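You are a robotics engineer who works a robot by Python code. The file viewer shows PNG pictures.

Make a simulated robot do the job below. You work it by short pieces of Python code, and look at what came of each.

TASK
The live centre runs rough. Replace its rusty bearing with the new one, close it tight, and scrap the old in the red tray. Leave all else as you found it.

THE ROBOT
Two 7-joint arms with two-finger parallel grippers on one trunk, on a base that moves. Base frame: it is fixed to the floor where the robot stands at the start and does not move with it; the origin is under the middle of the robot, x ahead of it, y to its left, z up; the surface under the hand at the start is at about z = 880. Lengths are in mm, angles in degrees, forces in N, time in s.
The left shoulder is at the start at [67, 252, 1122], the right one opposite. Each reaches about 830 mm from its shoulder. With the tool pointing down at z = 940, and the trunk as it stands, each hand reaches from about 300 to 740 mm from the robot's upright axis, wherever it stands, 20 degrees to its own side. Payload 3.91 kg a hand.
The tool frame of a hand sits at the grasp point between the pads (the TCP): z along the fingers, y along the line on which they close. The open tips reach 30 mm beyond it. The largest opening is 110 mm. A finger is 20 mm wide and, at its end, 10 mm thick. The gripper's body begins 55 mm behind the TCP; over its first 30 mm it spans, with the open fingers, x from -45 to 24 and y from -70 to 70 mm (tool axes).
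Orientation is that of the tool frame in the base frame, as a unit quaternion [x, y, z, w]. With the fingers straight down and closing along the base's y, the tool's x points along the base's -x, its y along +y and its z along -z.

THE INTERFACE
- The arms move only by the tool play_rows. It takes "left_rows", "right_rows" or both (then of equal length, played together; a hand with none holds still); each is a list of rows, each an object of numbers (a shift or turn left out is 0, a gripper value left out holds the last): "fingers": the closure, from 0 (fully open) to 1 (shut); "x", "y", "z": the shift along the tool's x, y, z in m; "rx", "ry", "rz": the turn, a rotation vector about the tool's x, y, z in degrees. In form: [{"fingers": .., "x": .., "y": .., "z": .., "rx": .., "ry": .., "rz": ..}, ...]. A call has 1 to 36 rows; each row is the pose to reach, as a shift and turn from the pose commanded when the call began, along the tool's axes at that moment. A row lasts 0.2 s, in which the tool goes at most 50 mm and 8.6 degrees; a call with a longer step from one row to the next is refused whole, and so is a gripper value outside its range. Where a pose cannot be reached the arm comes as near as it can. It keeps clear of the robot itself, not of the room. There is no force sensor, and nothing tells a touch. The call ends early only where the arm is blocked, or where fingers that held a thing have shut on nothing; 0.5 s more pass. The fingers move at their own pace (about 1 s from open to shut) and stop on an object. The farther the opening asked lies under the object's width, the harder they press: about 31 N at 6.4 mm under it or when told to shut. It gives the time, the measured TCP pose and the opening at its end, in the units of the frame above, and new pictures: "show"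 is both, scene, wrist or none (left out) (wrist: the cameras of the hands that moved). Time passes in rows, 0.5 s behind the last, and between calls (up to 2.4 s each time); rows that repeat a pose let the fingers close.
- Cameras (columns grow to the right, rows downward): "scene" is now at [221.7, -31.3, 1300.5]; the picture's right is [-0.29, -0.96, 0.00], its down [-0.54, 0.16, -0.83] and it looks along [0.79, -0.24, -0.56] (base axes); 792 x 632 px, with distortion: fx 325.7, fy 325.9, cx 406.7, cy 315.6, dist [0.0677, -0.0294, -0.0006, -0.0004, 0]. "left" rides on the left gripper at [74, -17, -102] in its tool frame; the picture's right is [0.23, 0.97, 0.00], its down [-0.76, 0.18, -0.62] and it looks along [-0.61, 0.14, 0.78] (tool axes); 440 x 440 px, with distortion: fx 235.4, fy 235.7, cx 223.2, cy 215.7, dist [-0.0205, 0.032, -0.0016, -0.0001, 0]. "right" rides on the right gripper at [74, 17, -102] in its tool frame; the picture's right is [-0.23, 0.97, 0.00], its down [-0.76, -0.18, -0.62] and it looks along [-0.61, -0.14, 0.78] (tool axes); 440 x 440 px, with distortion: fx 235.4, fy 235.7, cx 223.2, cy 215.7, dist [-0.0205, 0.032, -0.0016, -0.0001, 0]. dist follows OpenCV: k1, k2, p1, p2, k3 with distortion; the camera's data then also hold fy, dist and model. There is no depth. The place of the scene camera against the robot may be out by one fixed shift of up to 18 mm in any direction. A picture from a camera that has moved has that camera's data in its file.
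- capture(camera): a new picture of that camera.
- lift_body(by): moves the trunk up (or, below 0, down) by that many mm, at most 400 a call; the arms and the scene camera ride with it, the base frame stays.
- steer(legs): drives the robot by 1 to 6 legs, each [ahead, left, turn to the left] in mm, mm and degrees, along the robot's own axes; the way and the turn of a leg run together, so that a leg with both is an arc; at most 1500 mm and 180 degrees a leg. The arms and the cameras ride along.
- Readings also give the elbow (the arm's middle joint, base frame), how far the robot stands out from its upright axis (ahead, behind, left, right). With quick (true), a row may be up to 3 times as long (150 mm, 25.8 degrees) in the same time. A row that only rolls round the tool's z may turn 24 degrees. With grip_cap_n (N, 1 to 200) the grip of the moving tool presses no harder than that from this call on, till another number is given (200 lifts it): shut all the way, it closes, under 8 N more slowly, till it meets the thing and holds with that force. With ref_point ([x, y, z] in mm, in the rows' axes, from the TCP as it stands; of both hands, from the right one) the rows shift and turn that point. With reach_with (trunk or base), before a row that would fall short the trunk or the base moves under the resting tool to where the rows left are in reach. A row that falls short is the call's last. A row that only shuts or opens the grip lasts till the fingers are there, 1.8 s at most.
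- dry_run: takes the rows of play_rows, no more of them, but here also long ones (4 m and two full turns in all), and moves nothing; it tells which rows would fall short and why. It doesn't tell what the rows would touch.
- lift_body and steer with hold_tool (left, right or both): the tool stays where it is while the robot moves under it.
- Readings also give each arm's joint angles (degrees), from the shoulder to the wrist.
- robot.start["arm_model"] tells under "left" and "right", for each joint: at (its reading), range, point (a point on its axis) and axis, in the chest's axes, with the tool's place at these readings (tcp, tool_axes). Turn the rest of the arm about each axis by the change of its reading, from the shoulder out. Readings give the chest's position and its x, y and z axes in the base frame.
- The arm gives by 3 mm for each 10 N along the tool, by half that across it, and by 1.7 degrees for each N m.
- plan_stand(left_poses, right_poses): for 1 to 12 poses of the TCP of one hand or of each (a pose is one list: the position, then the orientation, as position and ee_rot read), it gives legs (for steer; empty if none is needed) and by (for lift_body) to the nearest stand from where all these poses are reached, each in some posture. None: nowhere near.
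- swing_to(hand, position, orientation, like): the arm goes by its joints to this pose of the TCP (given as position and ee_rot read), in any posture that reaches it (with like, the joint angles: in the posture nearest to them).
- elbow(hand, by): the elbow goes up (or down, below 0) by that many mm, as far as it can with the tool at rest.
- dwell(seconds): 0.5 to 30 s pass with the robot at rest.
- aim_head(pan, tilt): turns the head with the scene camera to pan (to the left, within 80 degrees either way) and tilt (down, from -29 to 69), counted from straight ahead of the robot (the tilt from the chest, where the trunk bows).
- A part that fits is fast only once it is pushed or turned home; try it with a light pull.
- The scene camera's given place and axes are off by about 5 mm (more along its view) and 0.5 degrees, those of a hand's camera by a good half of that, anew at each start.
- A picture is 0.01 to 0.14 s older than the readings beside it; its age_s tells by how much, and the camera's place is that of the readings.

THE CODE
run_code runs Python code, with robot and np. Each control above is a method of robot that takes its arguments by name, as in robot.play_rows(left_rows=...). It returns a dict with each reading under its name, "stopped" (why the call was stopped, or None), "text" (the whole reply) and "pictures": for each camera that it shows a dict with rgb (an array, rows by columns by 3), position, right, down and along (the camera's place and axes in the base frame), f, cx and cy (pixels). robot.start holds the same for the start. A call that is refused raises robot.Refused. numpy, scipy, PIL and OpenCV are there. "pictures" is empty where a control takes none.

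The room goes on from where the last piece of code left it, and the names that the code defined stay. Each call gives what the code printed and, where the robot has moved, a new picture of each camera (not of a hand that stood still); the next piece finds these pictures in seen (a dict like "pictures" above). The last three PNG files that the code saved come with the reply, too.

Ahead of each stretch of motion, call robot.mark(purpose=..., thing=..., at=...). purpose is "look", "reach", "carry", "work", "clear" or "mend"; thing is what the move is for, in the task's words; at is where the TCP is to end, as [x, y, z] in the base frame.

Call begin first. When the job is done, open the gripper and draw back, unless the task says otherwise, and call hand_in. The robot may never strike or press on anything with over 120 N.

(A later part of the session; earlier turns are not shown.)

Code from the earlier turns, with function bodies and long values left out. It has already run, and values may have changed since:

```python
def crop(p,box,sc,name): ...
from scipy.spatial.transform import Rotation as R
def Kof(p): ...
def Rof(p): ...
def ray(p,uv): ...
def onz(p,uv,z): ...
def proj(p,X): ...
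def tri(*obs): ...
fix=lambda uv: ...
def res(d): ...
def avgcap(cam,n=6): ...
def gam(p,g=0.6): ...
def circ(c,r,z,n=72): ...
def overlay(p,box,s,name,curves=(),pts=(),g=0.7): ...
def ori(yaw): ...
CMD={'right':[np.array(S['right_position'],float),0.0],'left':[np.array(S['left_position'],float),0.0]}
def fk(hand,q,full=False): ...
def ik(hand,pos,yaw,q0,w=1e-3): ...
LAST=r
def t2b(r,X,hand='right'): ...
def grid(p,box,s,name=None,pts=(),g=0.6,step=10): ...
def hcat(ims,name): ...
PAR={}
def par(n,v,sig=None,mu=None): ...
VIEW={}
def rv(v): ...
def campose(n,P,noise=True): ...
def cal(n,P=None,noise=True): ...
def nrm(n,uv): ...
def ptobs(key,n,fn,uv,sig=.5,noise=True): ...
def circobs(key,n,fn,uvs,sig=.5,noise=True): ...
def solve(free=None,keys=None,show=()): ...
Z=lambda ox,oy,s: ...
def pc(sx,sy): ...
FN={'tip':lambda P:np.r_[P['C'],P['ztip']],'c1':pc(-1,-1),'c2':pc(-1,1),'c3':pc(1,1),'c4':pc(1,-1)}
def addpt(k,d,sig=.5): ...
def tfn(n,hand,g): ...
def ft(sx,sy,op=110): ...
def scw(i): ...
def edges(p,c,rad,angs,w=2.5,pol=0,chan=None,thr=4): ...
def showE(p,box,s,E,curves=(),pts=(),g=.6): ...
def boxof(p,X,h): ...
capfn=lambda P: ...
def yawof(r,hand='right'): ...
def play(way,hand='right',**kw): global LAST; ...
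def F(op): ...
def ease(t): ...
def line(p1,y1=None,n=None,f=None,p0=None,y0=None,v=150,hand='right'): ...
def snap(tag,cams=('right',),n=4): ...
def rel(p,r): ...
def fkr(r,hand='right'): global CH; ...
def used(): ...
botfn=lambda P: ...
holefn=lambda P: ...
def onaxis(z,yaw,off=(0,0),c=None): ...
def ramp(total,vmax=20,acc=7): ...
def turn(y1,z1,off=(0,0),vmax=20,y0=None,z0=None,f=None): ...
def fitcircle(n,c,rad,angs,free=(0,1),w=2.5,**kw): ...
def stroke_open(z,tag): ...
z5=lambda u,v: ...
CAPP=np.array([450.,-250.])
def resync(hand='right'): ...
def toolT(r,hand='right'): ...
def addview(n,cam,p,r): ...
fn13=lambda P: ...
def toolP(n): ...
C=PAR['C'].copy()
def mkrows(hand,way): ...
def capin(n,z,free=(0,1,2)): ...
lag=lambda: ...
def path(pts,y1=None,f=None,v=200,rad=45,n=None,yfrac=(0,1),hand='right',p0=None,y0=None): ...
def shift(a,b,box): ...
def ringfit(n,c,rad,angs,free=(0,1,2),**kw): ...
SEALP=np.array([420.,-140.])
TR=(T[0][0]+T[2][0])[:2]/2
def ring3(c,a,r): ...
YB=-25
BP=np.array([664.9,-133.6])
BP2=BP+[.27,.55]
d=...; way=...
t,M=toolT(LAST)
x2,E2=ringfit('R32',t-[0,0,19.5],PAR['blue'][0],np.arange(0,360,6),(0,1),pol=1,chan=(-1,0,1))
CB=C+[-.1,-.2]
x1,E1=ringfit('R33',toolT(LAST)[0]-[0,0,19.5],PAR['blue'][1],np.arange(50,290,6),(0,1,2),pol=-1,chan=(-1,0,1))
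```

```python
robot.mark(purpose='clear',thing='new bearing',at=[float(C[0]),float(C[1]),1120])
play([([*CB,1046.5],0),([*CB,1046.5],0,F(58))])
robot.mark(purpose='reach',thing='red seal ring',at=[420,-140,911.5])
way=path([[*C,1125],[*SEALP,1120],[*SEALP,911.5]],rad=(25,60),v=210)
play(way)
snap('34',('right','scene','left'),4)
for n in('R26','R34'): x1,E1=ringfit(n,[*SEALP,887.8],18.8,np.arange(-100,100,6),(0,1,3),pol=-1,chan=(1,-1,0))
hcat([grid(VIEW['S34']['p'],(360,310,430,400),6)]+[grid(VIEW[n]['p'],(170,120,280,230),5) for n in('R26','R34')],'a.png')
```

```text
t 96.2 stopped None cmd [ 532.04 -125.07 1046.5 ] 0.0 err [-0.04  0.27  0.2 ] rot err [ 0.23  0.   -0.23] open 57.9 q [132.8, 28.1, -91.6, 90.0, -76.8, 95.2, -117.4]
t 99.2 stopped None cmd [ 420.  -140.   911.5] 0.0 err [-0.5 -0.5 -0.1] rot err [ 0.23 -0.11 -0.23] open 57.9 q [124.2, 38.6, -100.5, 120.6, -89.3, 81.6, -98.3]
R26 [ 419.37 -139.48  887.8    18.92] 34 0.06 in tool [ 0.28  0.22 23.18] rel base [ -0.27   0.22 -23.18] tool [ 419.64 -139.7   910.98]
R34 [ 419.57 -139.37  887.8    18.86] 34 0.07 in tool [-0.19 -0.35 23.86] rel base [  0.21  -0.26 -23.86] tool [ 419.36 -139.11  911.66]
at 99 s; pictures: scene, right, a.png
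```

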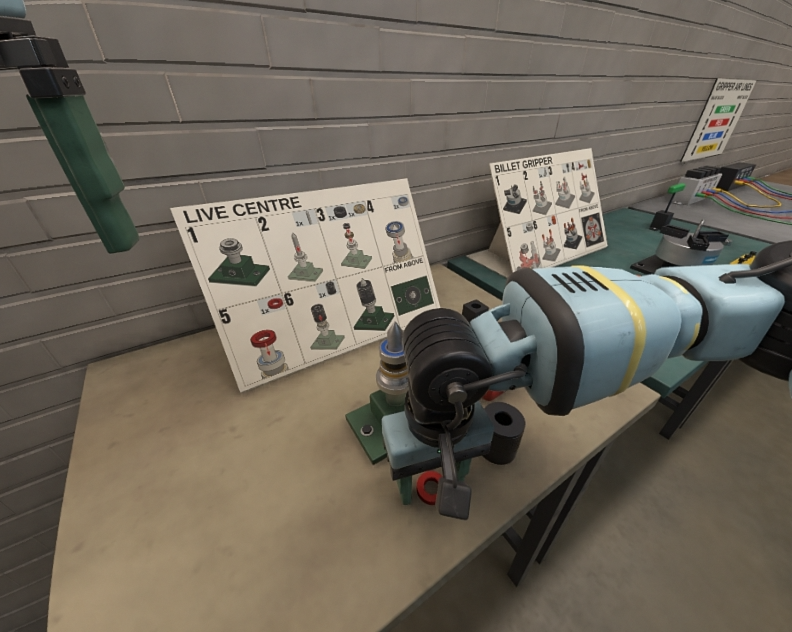

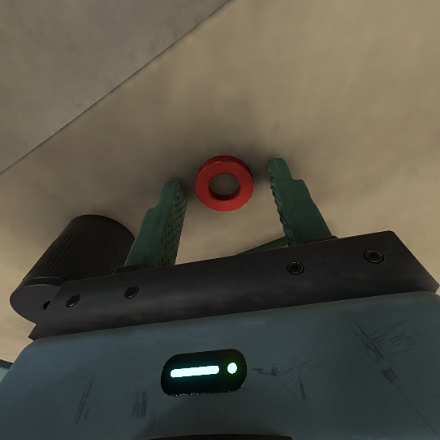

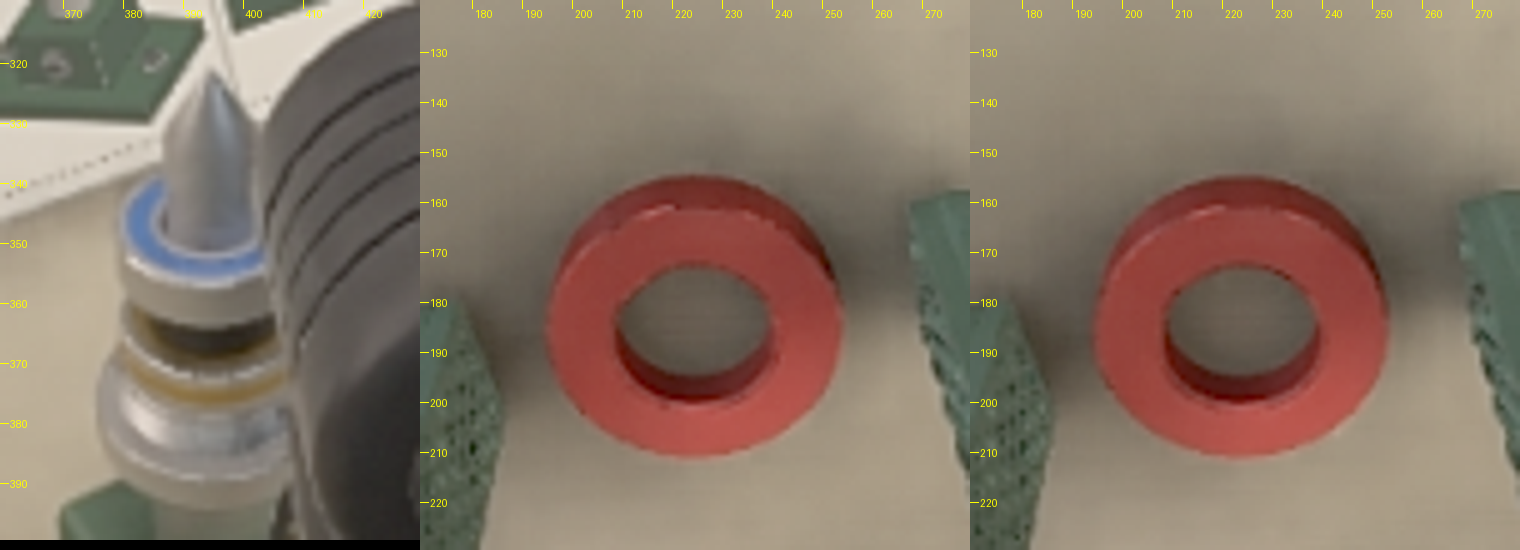

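```python
play([([*SEALP,911.5],0,F(47)),([*SEALP,911.5],0,1.)])
assert 34<LAST['right_opening']<40
robot.mark(purpose='carry',thing='red seal ring',at=[float(C[0]),float(C[1]),1059.5])
way=path([[*SEALP,1127],[*CB,1127],[*CB,1094]],rad=(55,20),v=200)
print([(round(float(np.linalg.norm(w[0][:2]-C))),round(float(w[0][2]-32)),round(w[1])) for w in way])
play(way)
snap('35',('right','scene','left'),4)
t,M=toolT(LAST)
x1,E1=ringfit('R35',t-[0,0,23.8],18.87,np.arange(-100,100,6),(0,1),pol=-1,chan=(1,-1,0))
hcat([showE(cal('R35'),(180,120,270,225),9,[],[],[FN['tip'](PAR),np.r_[x1[:2],PAR['ztip']]]),grid(VIEW['S35']['p'],(360,300,430,400),8)],'a.png')
```

```text
t 100.4 stopped None cmd [ 420.  -140.   911.5] 0.0 err [-0.7 -0.7  0.1] rot err [ 0.11 -0.11 -0.23] open 35.8 q [124.2, 38.6, -100.5, 120.6, -89.3, 81.7, -98.3]
[(113, 891, 0), (113, 913, 0), (113, 947, 0), (113, 987, 0), (113, 1026, 0), (109, 1065, 0), (82, 1092, 0), (42, 1095, 0), (9, 1093, 0), (0, 1073, 0), (0, 1062, 0)]
t 103.1 stopped None cmd [ 532.04 -125.07 1094.  ] 0.0 err [ 0.16 -0.03  1.1 ] rot err [ 0.23 -0.11 -0.23] open 35.8 q [137.5, 26.7, -90.4, 86.1, -73.0, 99.2, -119.0]
R35 [ 531.86 -125.05 1070.98   18.87] 34 0.14 in tool [ 0.15  0.09 23.8 ] rel base [ -0.12   0.19 -23.8 ] tool [ 531.97 -125.23 1094.78]
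at 103 s; pictures: scene, right, a.png
```

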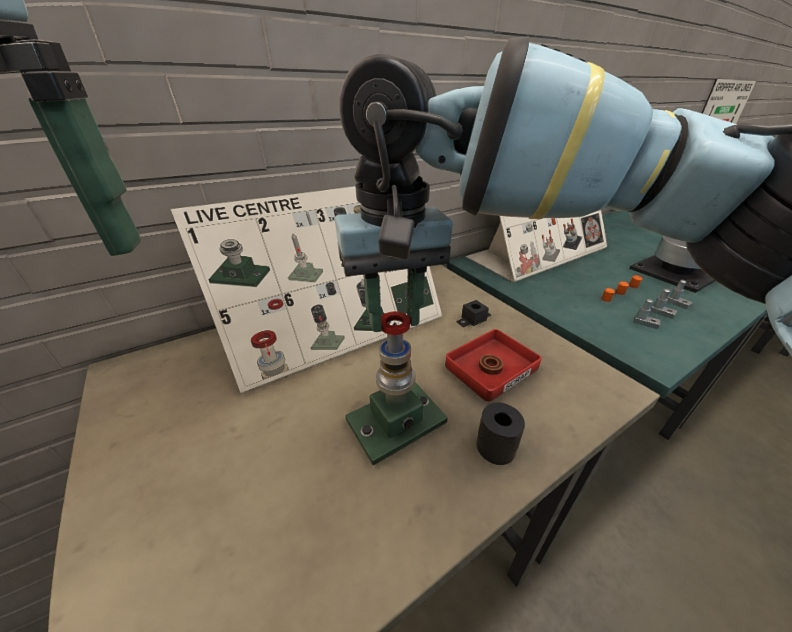

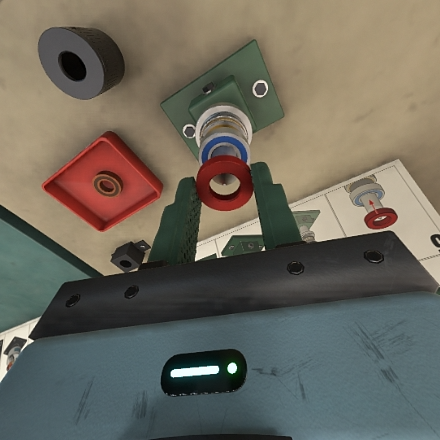

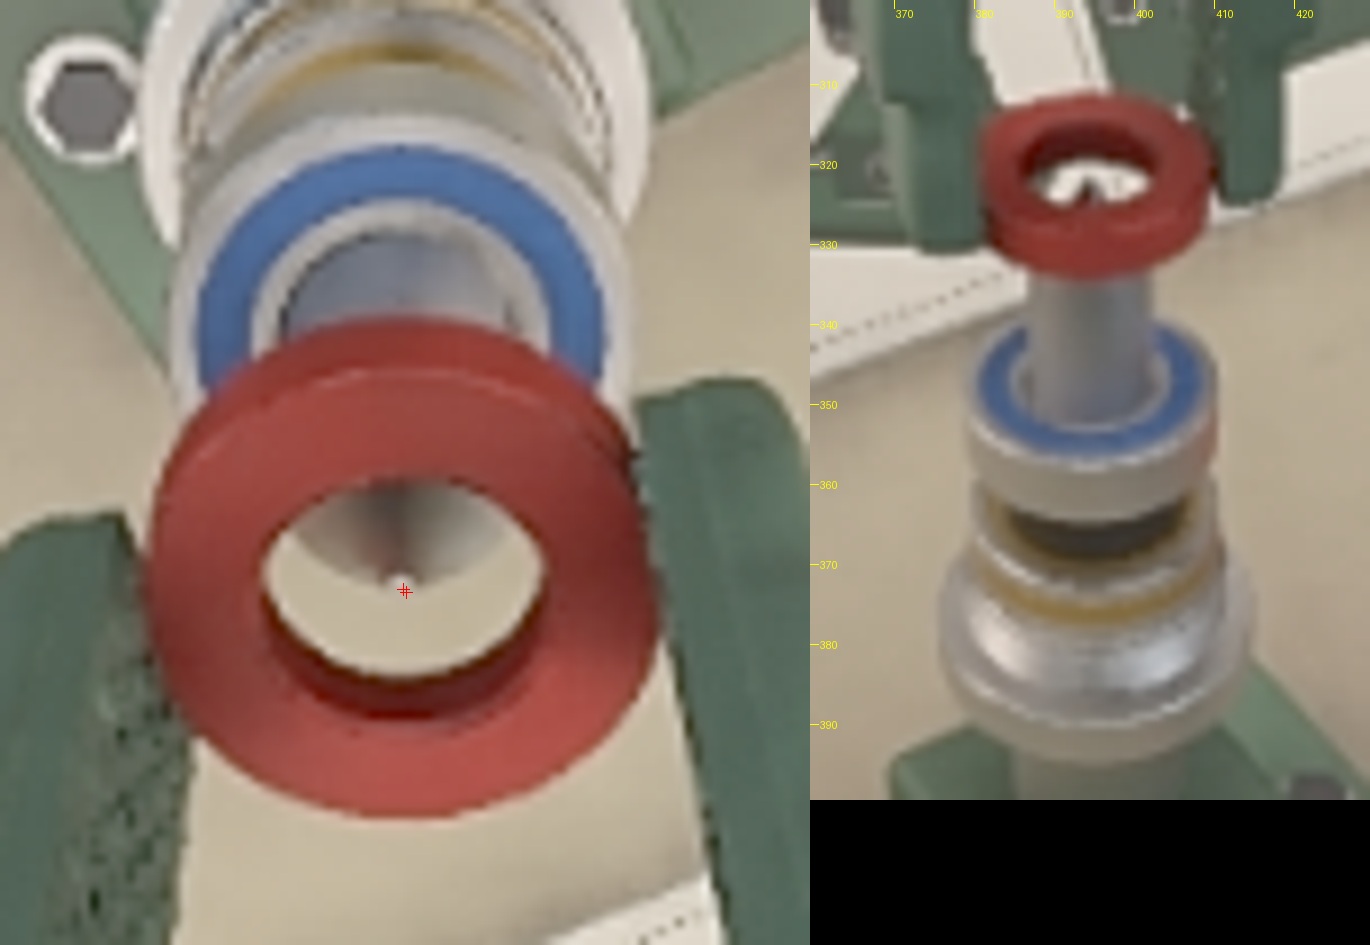

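```python
CB=C+[-.1,-.35]
play(line([*CB,1060.5],n=7)+[([*CB,1058],0),([*CB,1055.5],0)]);print('lag',lag())
snap('36',('right','scene','left'),4);print(toolT(LAST)[0])
hcat([grid(VIEW['S36']['p'],(360,310,430,400),7)]+[grid(VIEW[n]['p'],(170,120,280,245),5) for n in('R23','R36')],'a.png')
```

```text
t 105.0 stopped None cmd [ 532.04 -125.22 1055.5 ] 0.0 err [0.36 0.12 3.9 ] rot err [ 0.11 -0.11 -0.11] open 35.8 q [134.3, 27.8, -91.5, 89.1, -75.7, 96.1, -117.9]
lag -4.263964409730079
[ 531.78 -124.85 1059.52]
at 105 s; pictures: scene, right, a.png
```

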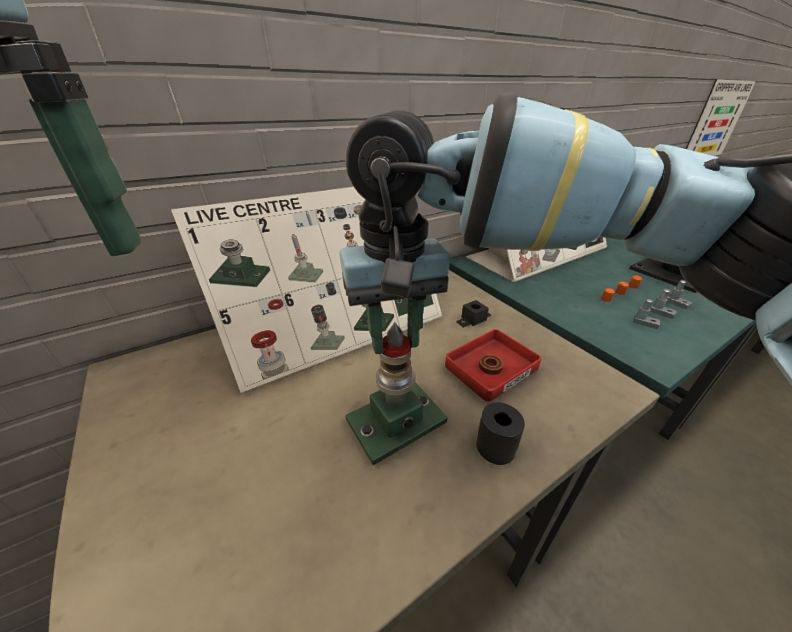

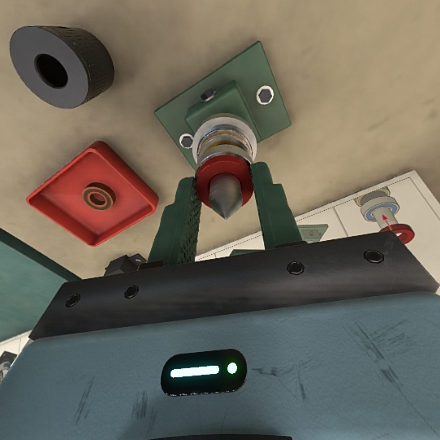

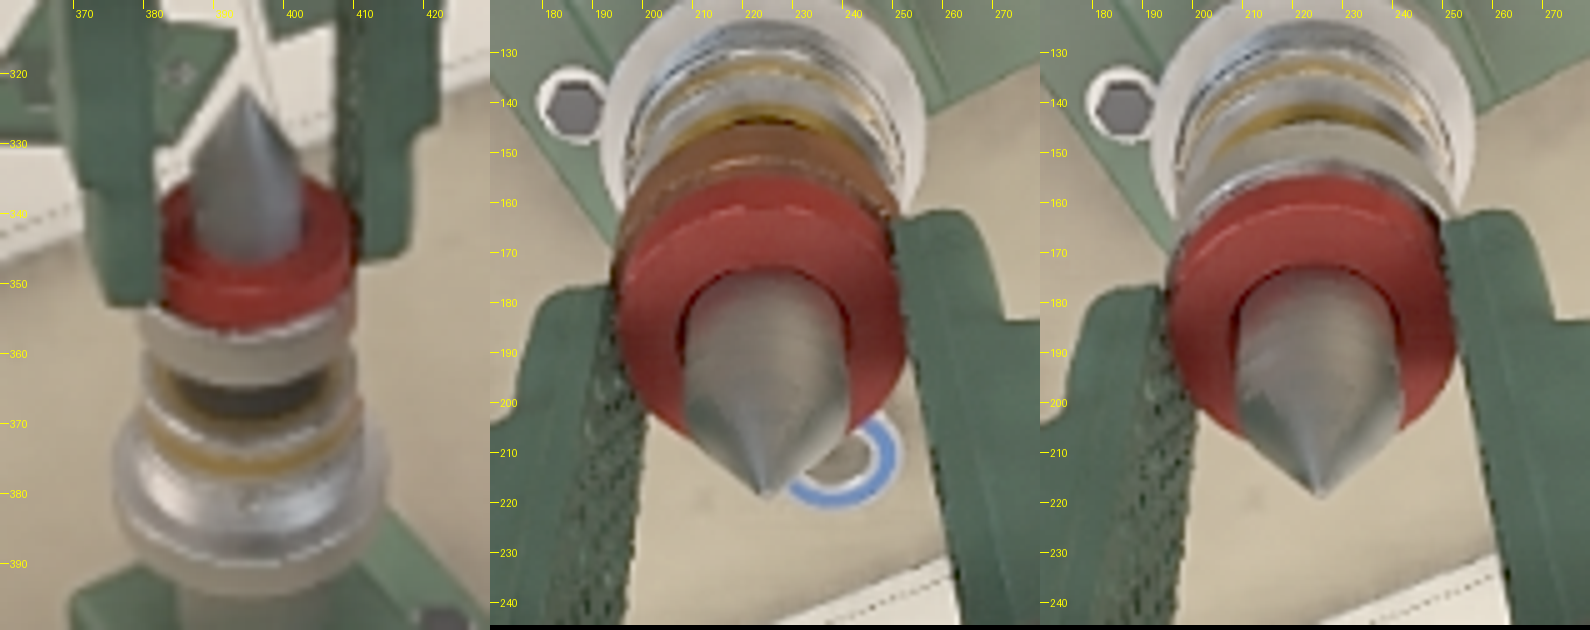

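```python
robot.mark(purpose='clear',thing='red seal ring',at=[float(C[0]),float(C[1]),1120])
play([([*CB,1059.2],0),([*CB,1059.2],0,F(74))])
robot.mark(purpose='reach',thing='cap of the live centre',at=[450,-250,932])
CP=CAPP+[0,-.2]
way=path([[*C,1127],[*CP,1120],[*CP,932]],y1=20,yfrac=(.2,.8),rad=(25,70),v=210)
play(way)
snap('37',('right','scene','left'),4)
x1,E1=ringfit('R37',[*CAPP,941.3],PAR['cap'][0],np.arange(0,360,4),(0,1,2))
x1,E1=ringfit('R37',[*CAPP,941.3],PAR['cap'][0],np.arange(0,360,4),(0,1))
hcat([grid(VIEW[n]['p'],(365,315,425,400),7) for n in('S20','S37')]+[showE(cal('R37'),(150,110,300,270),4,E1)],'a.png')
```

```text
t 105.9 stopped None cmd [ 532.04 -125.22 1059.2 ] 0.0 err [-0.34 -0.98  0.3 ] rot err [ 0.11 -0.11 -0.11] open 73.7 q [134.3, 27.9, -91.5, 89.3, -75.8, 96.0, -117.8]
t 108.8 stopped None cmd [ 450.  -250.2  932. ] 20.0 err [-0.3  0.   0.6] rot err [ 0.   0.  -0.3] open 73.7 q [122.3, 55.2, -95.2, 117.8, -88.7, 87.4, -137.4]
R37 [ 449.54 -250.07  941.56   27.31] 90 0.15 in tool [-0.29  0.13 -9.29] rel base [0.23 0.23 9.29] tool [ 449.3  -250.3   932.26]
R37 [ 449.78 -250.03  941.3    27.31] 90 0.18 in tool [-0.53  0.08 -9.04] rel base [0.47 0.26 9.04] tool [ 449.3  -250.3   932.26]
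at 109 s; pictures: scene, right, a.png
```

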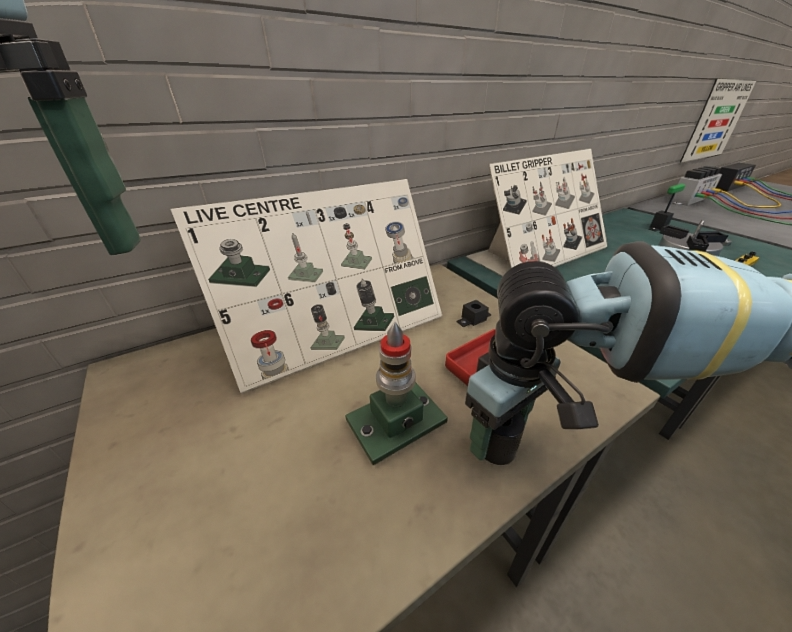

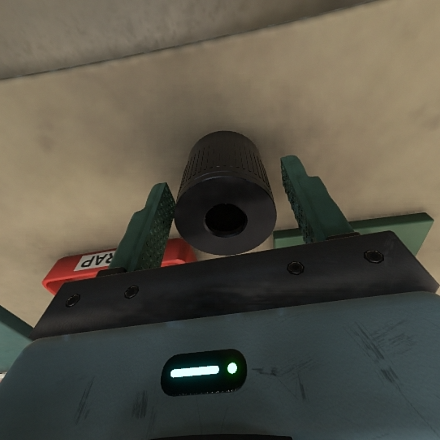

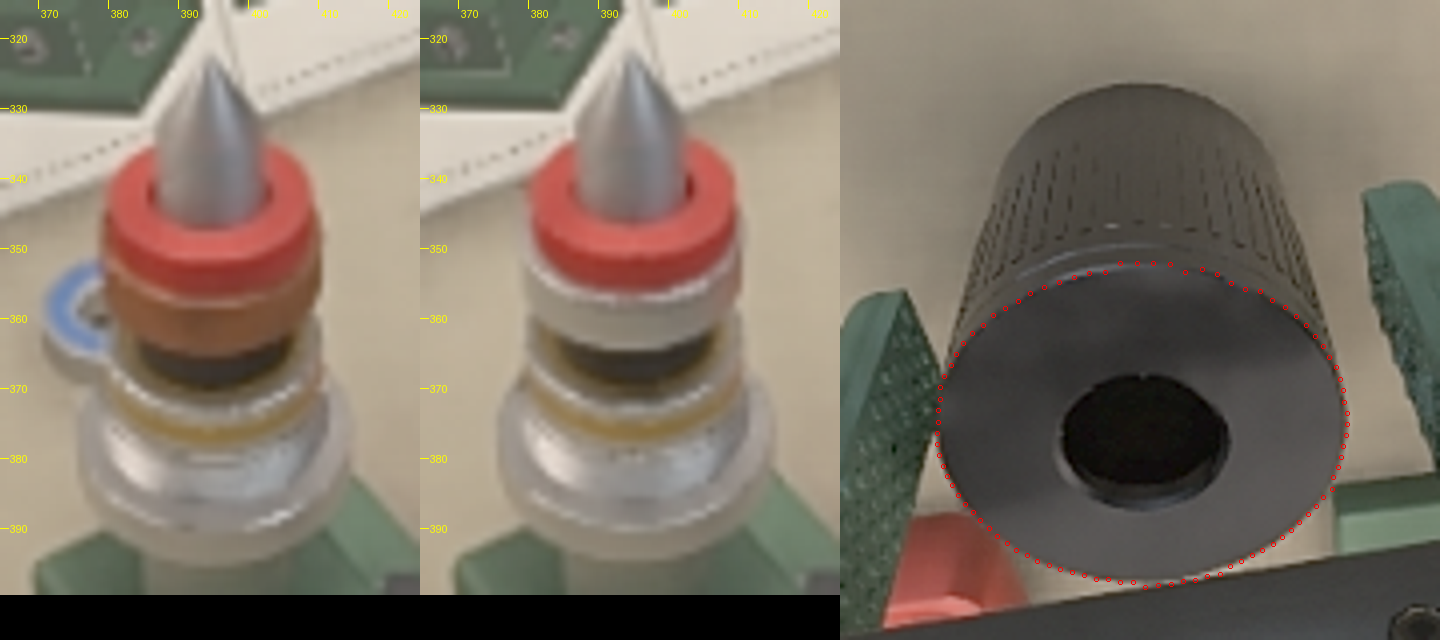

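```python
CP=CP+[.3,.2]
play([([*CP,932],20,F(63)),([*CP,932],20,1.)])
assert 52<LAST['right_opening']<57
robot.mark(purpose='carry',thing='cap of the live centre',at=[float(C[0]),float(C[1]),1039])
CB=C+[-.1,-.15]
way=path([[*CP,1145],[*CB,1145],[*CB,1096]],y1=42,yfrac=(.15,.8),rad=(75,20),v=200)
print([(round(float(np.linalg.norm(w[0][:2]-C))),round(float(w[0][2]-53)),round(w[1])) for w in way])
d=robot.dry_run(right_rows=mkrows('right',way+[([*CB,1035],42)]))['text'];print(d);assert d.startswith('every')
play(way)
snap('38',('right','scene','left'),4)
t,M=toolT(LAST);print(M[:2,2]*57.3)
x1,E1=ringfit('R38',t+[0,0,9.3],PAR['cap'][0],np.arange(0,360,4),(0,1,2))
x2,E2=ringfit('R38',x1[:3]-[0,0,61.85],PAR['cap'][0],np.arange(150,270,4),(0,1),pol=1)
x3,E3=ringfit('R35',[*C,980],27.8,np.r_[np.arange(75,125,4),np.arange(215,262,4)],(0,1,3),pol=-1)
x3,E3=ringfit('R38',[*C,980],x3[3],np.r_[np.arange(135,165,3),np.arange(255,285,3)],(0,1),pol=-1)
s=cal('S38');l=cal('L38')
hcat([showE(cal('R38'),(160,90,290,270),4.5,np.r_[E1,E2,E3]),overlay(s,(360,280,430,400),7,None,[circ(C,27.3,x2[2]),circ(C,20.6,1016),circ(C,27.8,980)]),overlay(l,(0,80,90,170),7,None,[circ(C,27.3,x2[2]),circ(C,20.6,1016),circ(C,27.8,980)])],'a.png')
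```

```text
t 110.1 stopped None cmd [ 450.3 -250.   932. ] 20.0 err [ 0.8  0.3 -0.5] rot err [-0.11 -0.02 -0.3 ] open 54.6 q [122.3, 55.1, -95.2, 117.5, -88.7, 87.4, -137.5]
[(150, 890, 20), (150, 913, 20), (150, 947, 21), (150, 987, 25), (149, 1027, 28), (138, 1065, 32), (106, 1088, 35), (67, 1092, 39), (27, 1092, 42), (1, 1077, 42), (0, 1054, 42), (0, 1043, 42)]
every row is in reach
t 112.9 stopped None cmd [ 532.04 -125.02 1096.  ] 42.0 err [ 1.16  0.92 -0.2 ] rot err [-0.04  0.11 -0.16] open 54.6 q [135.3, 26.4, -87.1, 85.6, -74.9, 101.5, -160.8]
[-0.1   0.04]
R38 [ 532.48 -124.94 1104.7    27.31] 90 0.21 in tool [ 0.62 -0.09 -8.69] rel base [-0.39 -0.49  8.69] tool [ 532.87 -124.46 1096.01]
R38 [ 532.25 -124.85 1042.85   27.31] 30 0.06 in tool [ 0.67  0.03 53.16] rel base [ -0.61  -0.39 -53.16] tool [ 532.87 -124.46 1096.01]
R35 [ 530.57 -124.9   980.     26.85] 25 0.05 in tool [  1.58  -0.15 114.78] rel base [  -1.4     0.34 -114.78] tool [ 531.97 -125.23 1094.78]
R38 [ 531.12 -125.2   980.     26.85] 20 0.08 in tool [  1.7    0.42 116.01] rel base [  -1.74   -0.75 -116.01] tool [ 532.87 -124.46 1096.01]
at 113 s; pictures: scene, right, a.png
```

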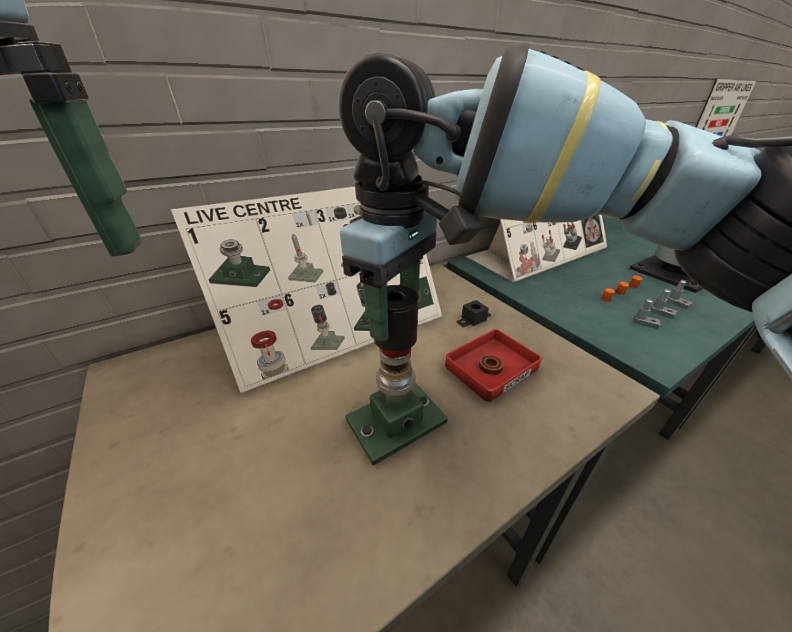

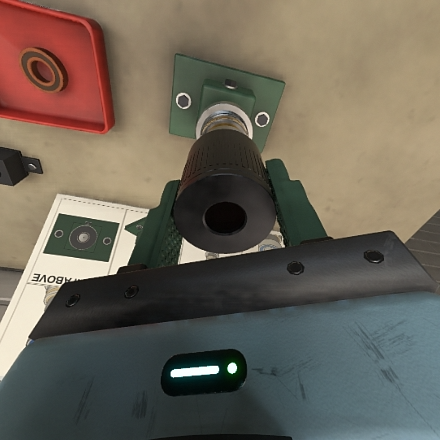

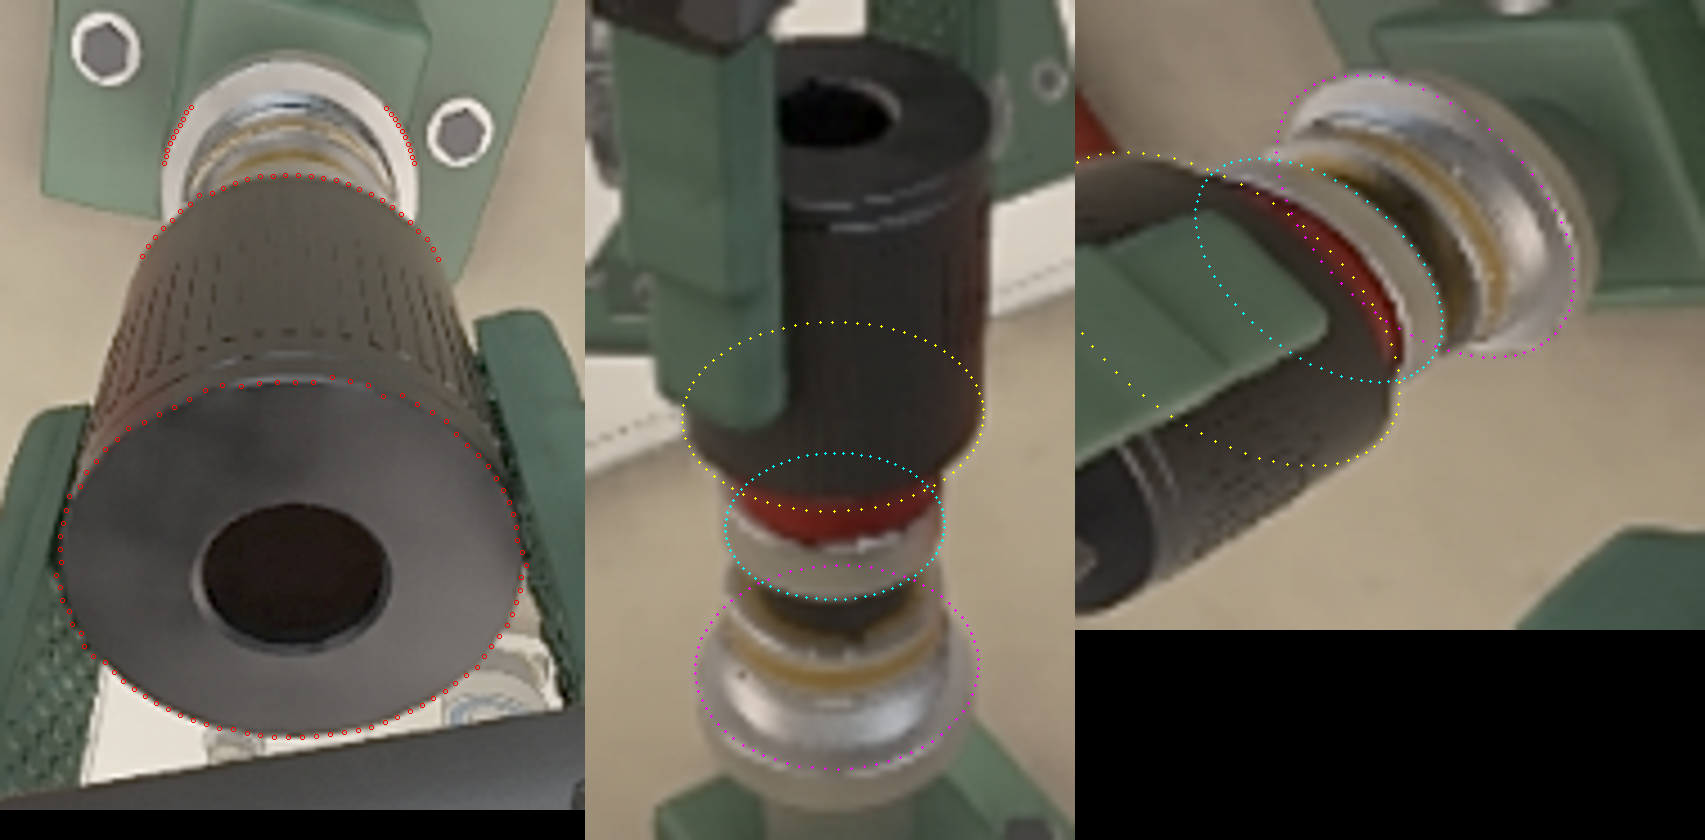

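```python
CB=CB+[-.15,.2]
for z,n in((1076,4),(1051,4),(1036.8,4)):
    play(line([*CB,z],n=n));print('lag',lag())
    if lag()<-1.6 or LAST['stopped']: break
snap('39',('right','scene','left'),4);capin('R39',toolT(LAST)[0][2]+9)
hcat([grid(VIEW['S39']['p'],(360,310,430,410),7)]+[grid(VIEW[n]['p'],(160,100,290,270),4.2) for n in('R11','R39')],'a.png')
```

```text
t 114.0 stopped None cmd [ 531.89 -124.82 1076.  ] 42.0 err [ 0.11 -0.58 -0.4 ] rot err [ 0.07  0.15 -0.16] open 54.6 q [133.5, 27.1, -87.7, 87.5, -76.3, 99.8, -160.0]
lag -0.10603862592688529
t 115.3 stopped None cmd [ 531.89 -124.82 1051.  ] 42.0 err [ 0.51 -0.28 -1.  ] rot err [ 0.07  0.15 -0.16] open 54.6 q [131.1, 27.9, -88.5, 89.4, -78.2, 97.7, -159.4]
lag 0.5270409316819951
t 116.3 stopped None cmd [ 531.89 -124.82 1036.8 ] 42.0 err [ 0.61 -0.08  1.  ] rot err [ 0.    0.   -0.16] open 54.6 q [130.0, 28.1, -88.9, 90.2, -79.3, 96.6, -159.1]
lag -1.7690486901990425
R39 [ 531.79 -124.97 1047.78   27.31] 88 0.14 in tool [ 0.86  0.1  -8.91] rel base [-0.71 -0.51  8.91] tool [ 532.49 -124.46 1038.87] tilt [0.03 0.05]
at 116 s; pictures: scene, right, a.png
```

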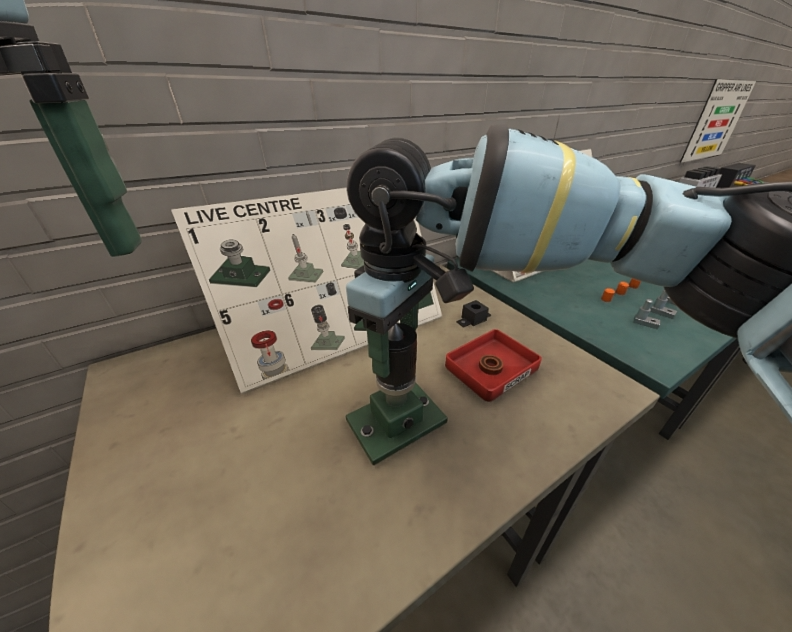

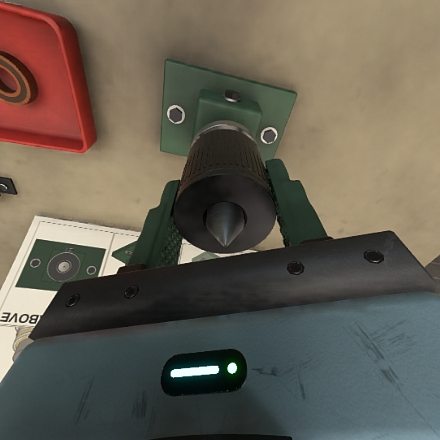

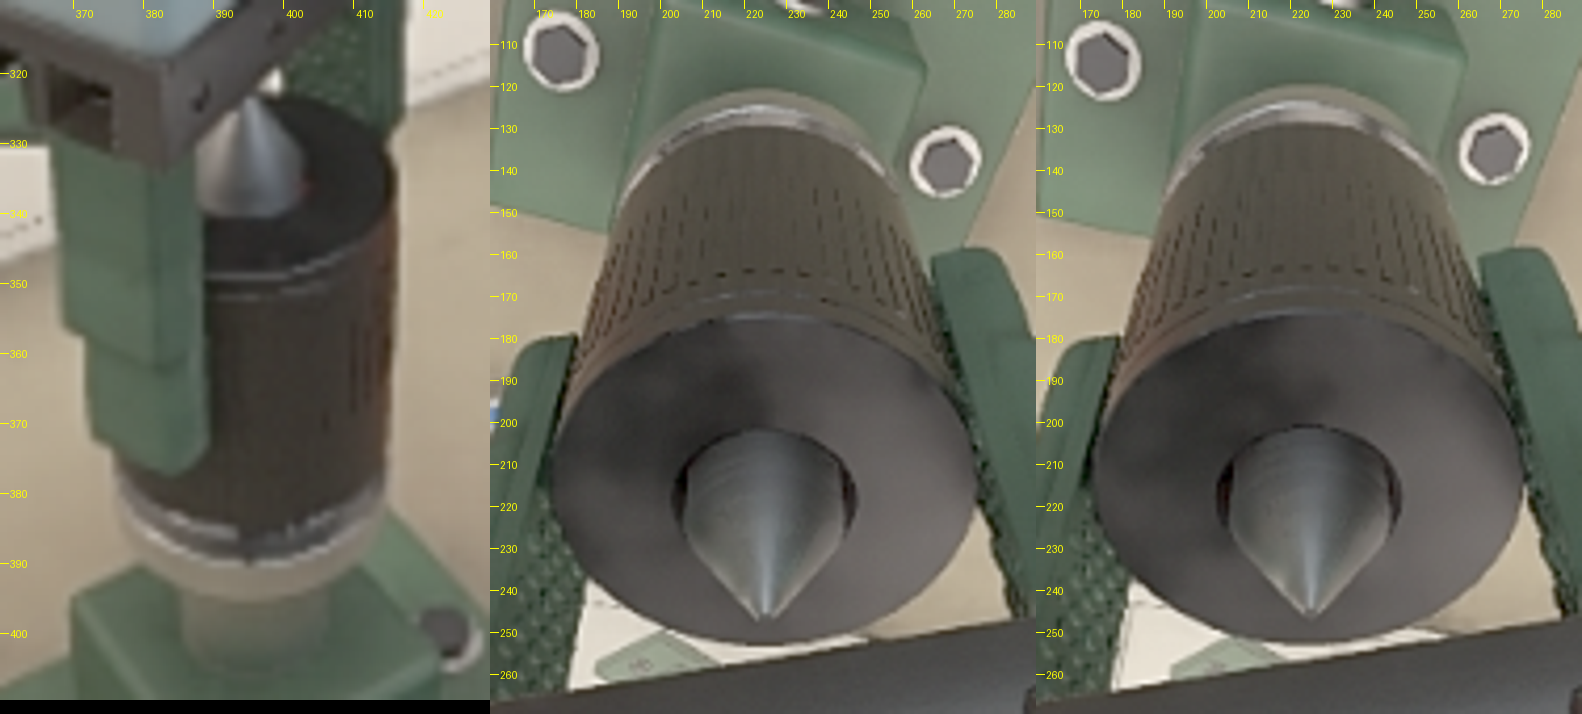

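```python
C0=C.copy();C=np.array([531.95,-125.0])
robot.mark(purpose='work',thing='cap of the live centre (screw on)',at=[float(C[0]),float(C[1]),1037.5])
def twist():
    return float((R.from_matrix(toolT(LAST)[1])*ori(CMD['right'][1]).inv()).as_rotvec(degrees=True)[2])
play(turn(-30,1036.5,(.4,0),vmax=14));snap('40',('right',),3);print('lag',lag(),'twist',twist());d=capin('R40',toolT(LAST)[0][2]+9)
if abs(twist())<.6 and d[2]<10:
    play(turn(-280,1035.7,(.4,0)));print('lag',lag(),'twist',twist())
snap('41',('right','scene','left'),4);capin('R41',toolT(LAST)[0][2]+9)
hcat([grid(VIEW[n]['p'],(160,100,290,270),4) for n in('R39','R40','R41')],'a.png')
```

```text
t 118.2 stopped None cmd [ 532.3 -125.2 1036.5] -30.0 err [0.9 0.2 3.2] rot err [ 0.11 -0.03 -0.13] open 54.6 q [134.1, 28.1, -94.2, 90.2, -75.9, 93.3, -87.9]
lag -2.5226867117289657 twist -0.11308197037093821
R40 [ 532.91 -125.15 1047.37   27.31] 86 0.15 in tool [ 0.27 -0.12 -8.35] rel base [-0.3   0.02  8.35] tool [ 533.21 -125.17 1039.02] tilt [0.03 0.06]
t 121.6 stopped None cmd [ 532.02 -124.61 1035.7 ] -280.0 err [0.68 0.31 2.2 ] rot err [-0.07  0.09 -0.23] open 54.6 q [151.2, 23.1, -119.8, 90.4, -58.9, 76.6, 155.7]
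lag -1.718638481284188 twist -0.2445272161088025
R41 [ 532.33 -124.16 1045.93   27.31] 90 0.19 in tool [ 0.64  0.02 -8.73] rel base [-0.12 -0.63  8.73] tool [ 532.45 -123.53 1037.21] tilt [-0.07  0.01]
at 122 s; pictures: scene, right, a.png
```

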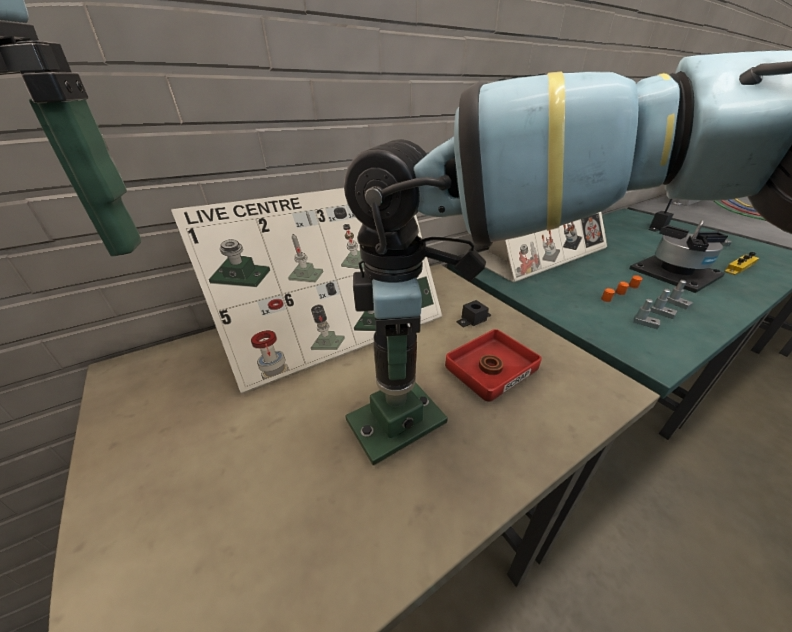

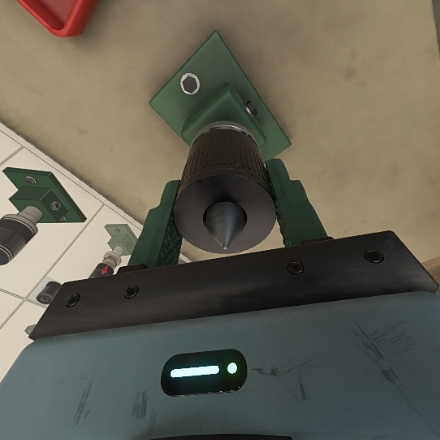

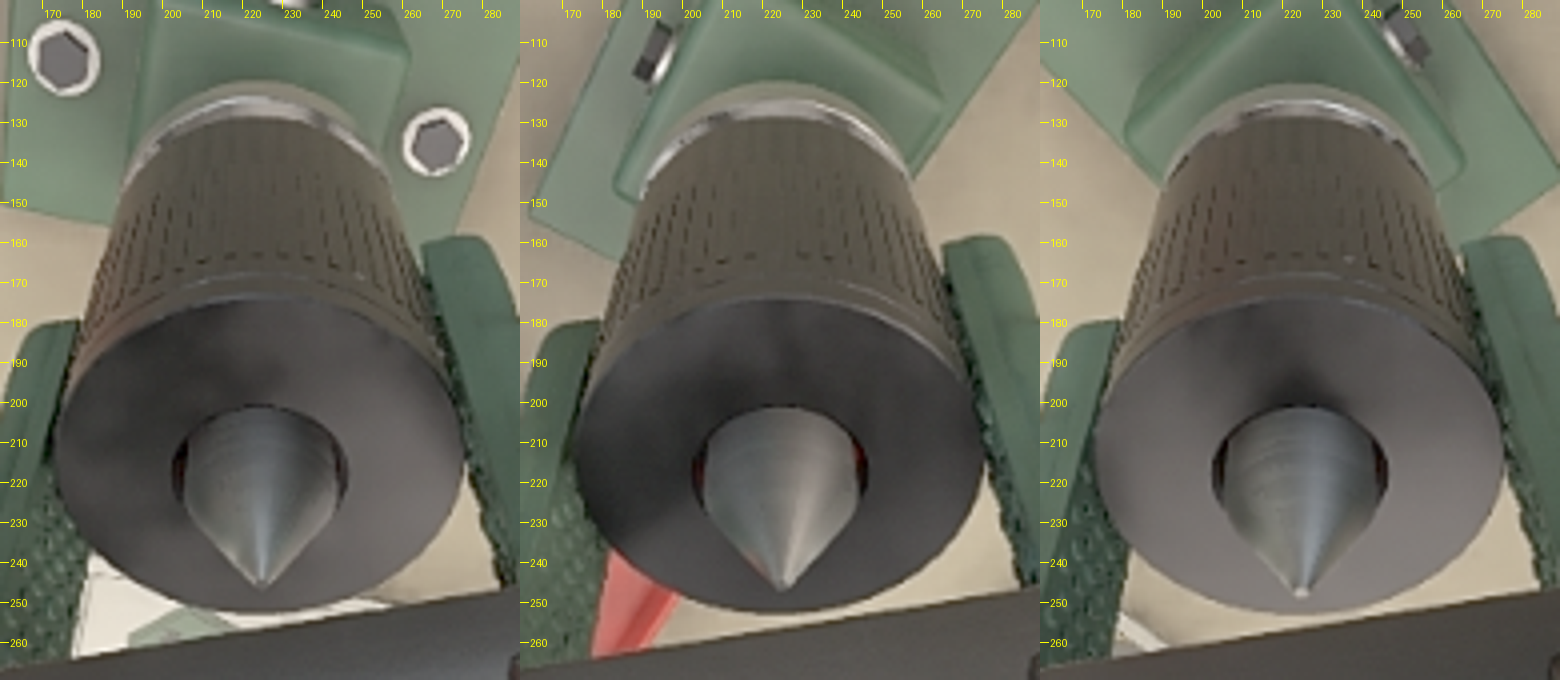

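```python
TOT=322
def stroke_close(z,tag,y1=-280):
    global TOT
    robot.mark(purpose='reach',thing='cap of the live centre (new grip to screw further)',at=[float(C[0]),float(C[1]),z])
    y=CMD['right'][1]
    way=[([*C,z],y,F(70)),([*C,z],y,F(70))]+turn(42,z,vmax=23.5,z0=z)
    d=robot.dry_run(right_rows=mkrows('right',way))['text'];assert d.startswith('every'),d
    play(way);assert not LAST['stopped']
    snap(tag+'o',('right',),2);capin('R'+tag+'o',z+9)
    z1=z-(42-y1)/360*1.5
    robot.mark(purpose='work',thing='cap of the live centre (screw on)',at=[float(C[0]),float(C[1]),z1])
    play([([*C,z],42,1.)]+turn(y1,z1-.3));TOT+=42-y1;assert not LAST['stopped']
    snap(tag,('right','scene'),3);capin('R'+tag,z1+9);print('TOT',TOT,'lag',lag(),'twist',twist())
stroke_close(1037.5,'42')
if abs(twist())<.6: stroke_close(1036.2,'43')
hcat([grid(VIEW[n]['p'],(160,100,290,270),4) for n in('R41','R42','R43') if n in VIEW],'a.png')
```

```text
t 125.8 stopped None cmd [ 531.95 -125.   1037.5 ] 42.0 err [-0.15 -0.9  -0.5 ] rot err [ 0.13  0.3  -0.06] open 69.7 q [130.3, 28.3, -89.5, 90.4, -78.9, 96.1, -159.3]
R42o [ 532.02 -124.68 1045.54   27.31] 88 0.21 in tool [-0.64  0.62 -8.63] rel base [0.08 0.87 8.63] tool [ 531.94 -125.55 1036.91] tilt [-0.16  0.16]
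t 130.2 stopped None cmd [ 531.95 -125.   1035.86] -280.0 err [-0.55 -0.1  -0.76] rot err [0.01 0.16 0.02] open 54.6 q [150.3, 23.7, -118.8, 90.5, -59.9, 77.1, 155.8]
R42 [ 532.39 -123.89 1044.04   27.31] 90 0.13 in tool [-1.19 -0.06 -8.57] rel base [0.28 1.15 8.57] tool [ 532.12 -125.04 1035.47] tilt [-0.07  0.06]
TOT 644 lag 0.39065805266727693 twist 0.01338331125272968
t 134.7 stopped None cmd [ 531.95 -125.   1036.2 ] 42.0 err [-0.05  0.2  -1.2 ] rot err [-0.23  0.28  0.09] open 69.6 q [130.3, 28.1, -89.4, 90.2, -79.1, 96.5, -159.2]
R43o [ 531.89 -124.85 1044.86   27.31] 90 0.15 in tool [-0.16  0.33 -8.84] rel base [-0.07  0.38  8.84] tool [ 531.95 -125.24 1036.02] tilt [-0.19 -0.19]
t 139.1 stopped None cmd [ 531.95 -125.   1034.56] -280.0 err [-0.25 -0.4  -0.06] rot err [ 0.09  0.07 -0.07] open 54.6 q [150.2, 23.8, -118.5, 90.6, -60.1, 77.2, 156.0]
R43 [ 532.45 -124.38 1043.28   27.31] 90 0.17 in tool [-0.34 -0.04 -8.77] rel base [0.11 0.31 8.77] tool [ 532.34 -124.68 1034.51] tilt [-0.05  0.13]
TOT 966 lag 0.04719736094352811 twist -0.02150630370961166
at 139 s; pictures: scene, a.png
```

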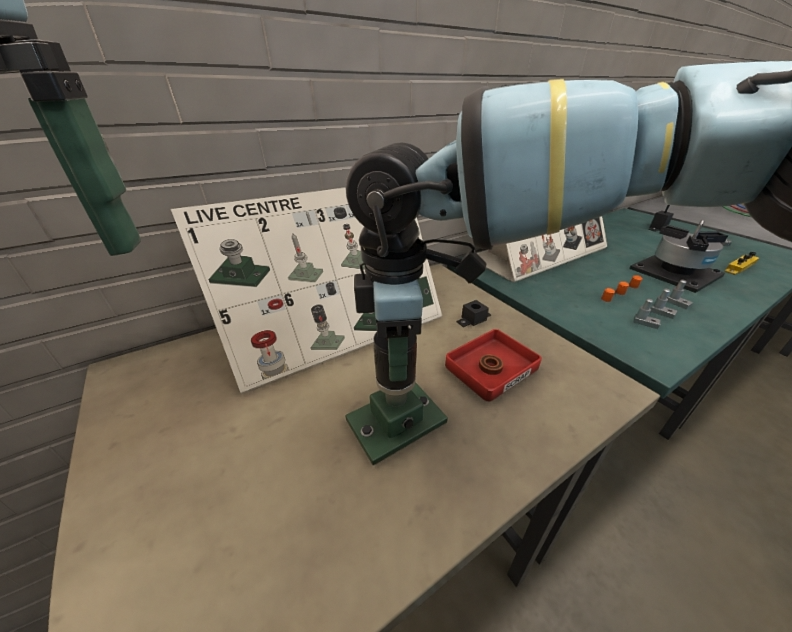

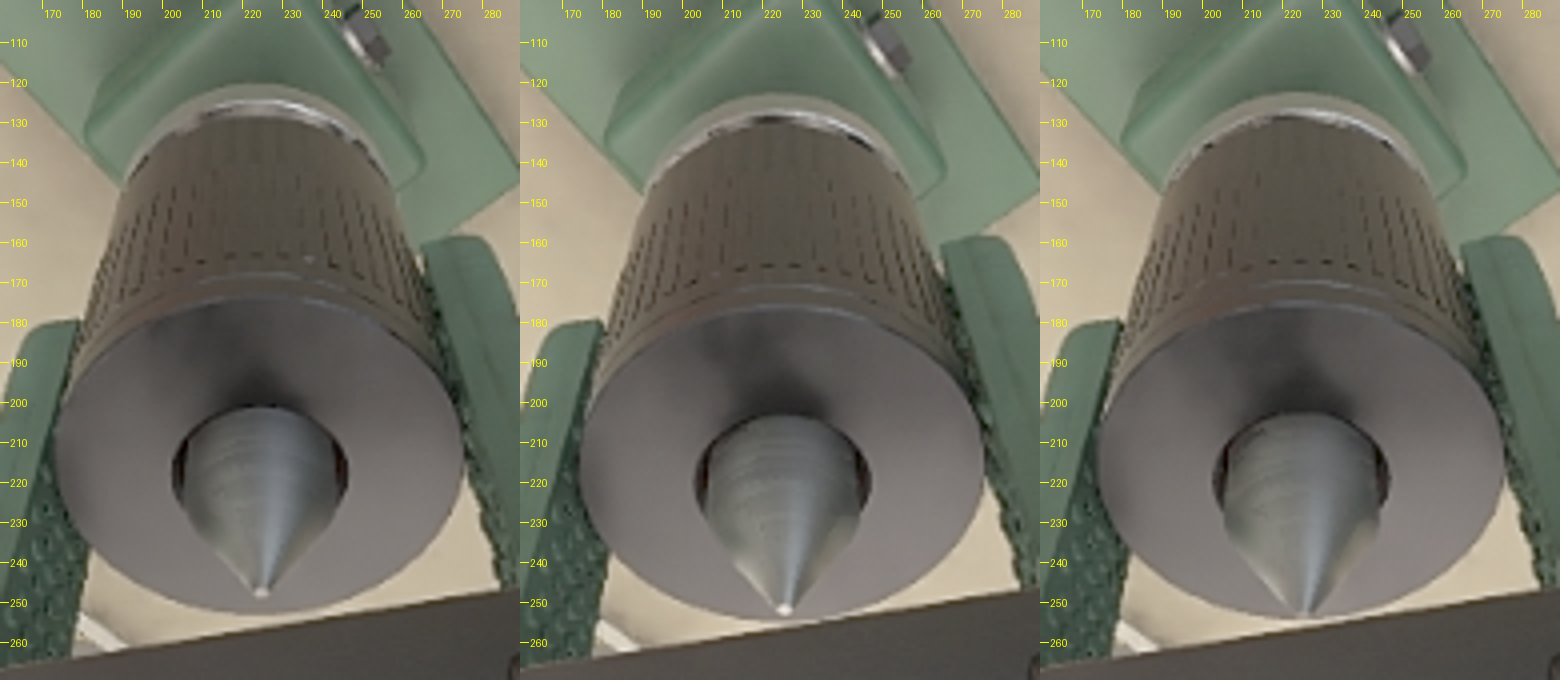

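```python
stroke_close(1034.9,'44')
hcat([grid(VIEW[n]['p'],(185,110,265,265),6) for n in('R3','R43','R44')],'a.png')
```

```text
t 143.6 stopped None cmd [ 531.95 -125.   1034.9 ] 42.0 err [ 0.35  0.   -0.1 ] rot err [0.32 0.12 0.2 ] open 69.8 q [129.7, 28.3, -88.6, 90.4, -79.5, 96.5, -159.4]
R44o [ 531.99 -124.2  1043.83   27.31] 88 0.12 in tool [-0.04  0.57 -8.08] rel base [-0.35  0.41  8.08] tool [ 532.33 -124.6  1035.75] tilt [-0.09  0.32]
t 148.2 stopped None cmd [ 531.95 -125.   1033.26] -280.0 err [ 0.35  0.3  -0.06] rot err [ 0.18  0.15 -0.14] open 54.8 q [149.3, 24.0, -117.6, 90.6, -60.9, 77.6, 156.4]
R44 [ 531.62 -124.21 1041.46   27.31] 90 0.17 in tool [-0.03  0.02 -7.99] rel base [-0.    0.01  7.99] tool [ 531.62 -124.22 1033.48] tilt [-0.1  0.2]
TOT 1288 lag -0.21769283424328023 twist -0.07792751719908729
at 148 s; pictures: scene, a.png
```

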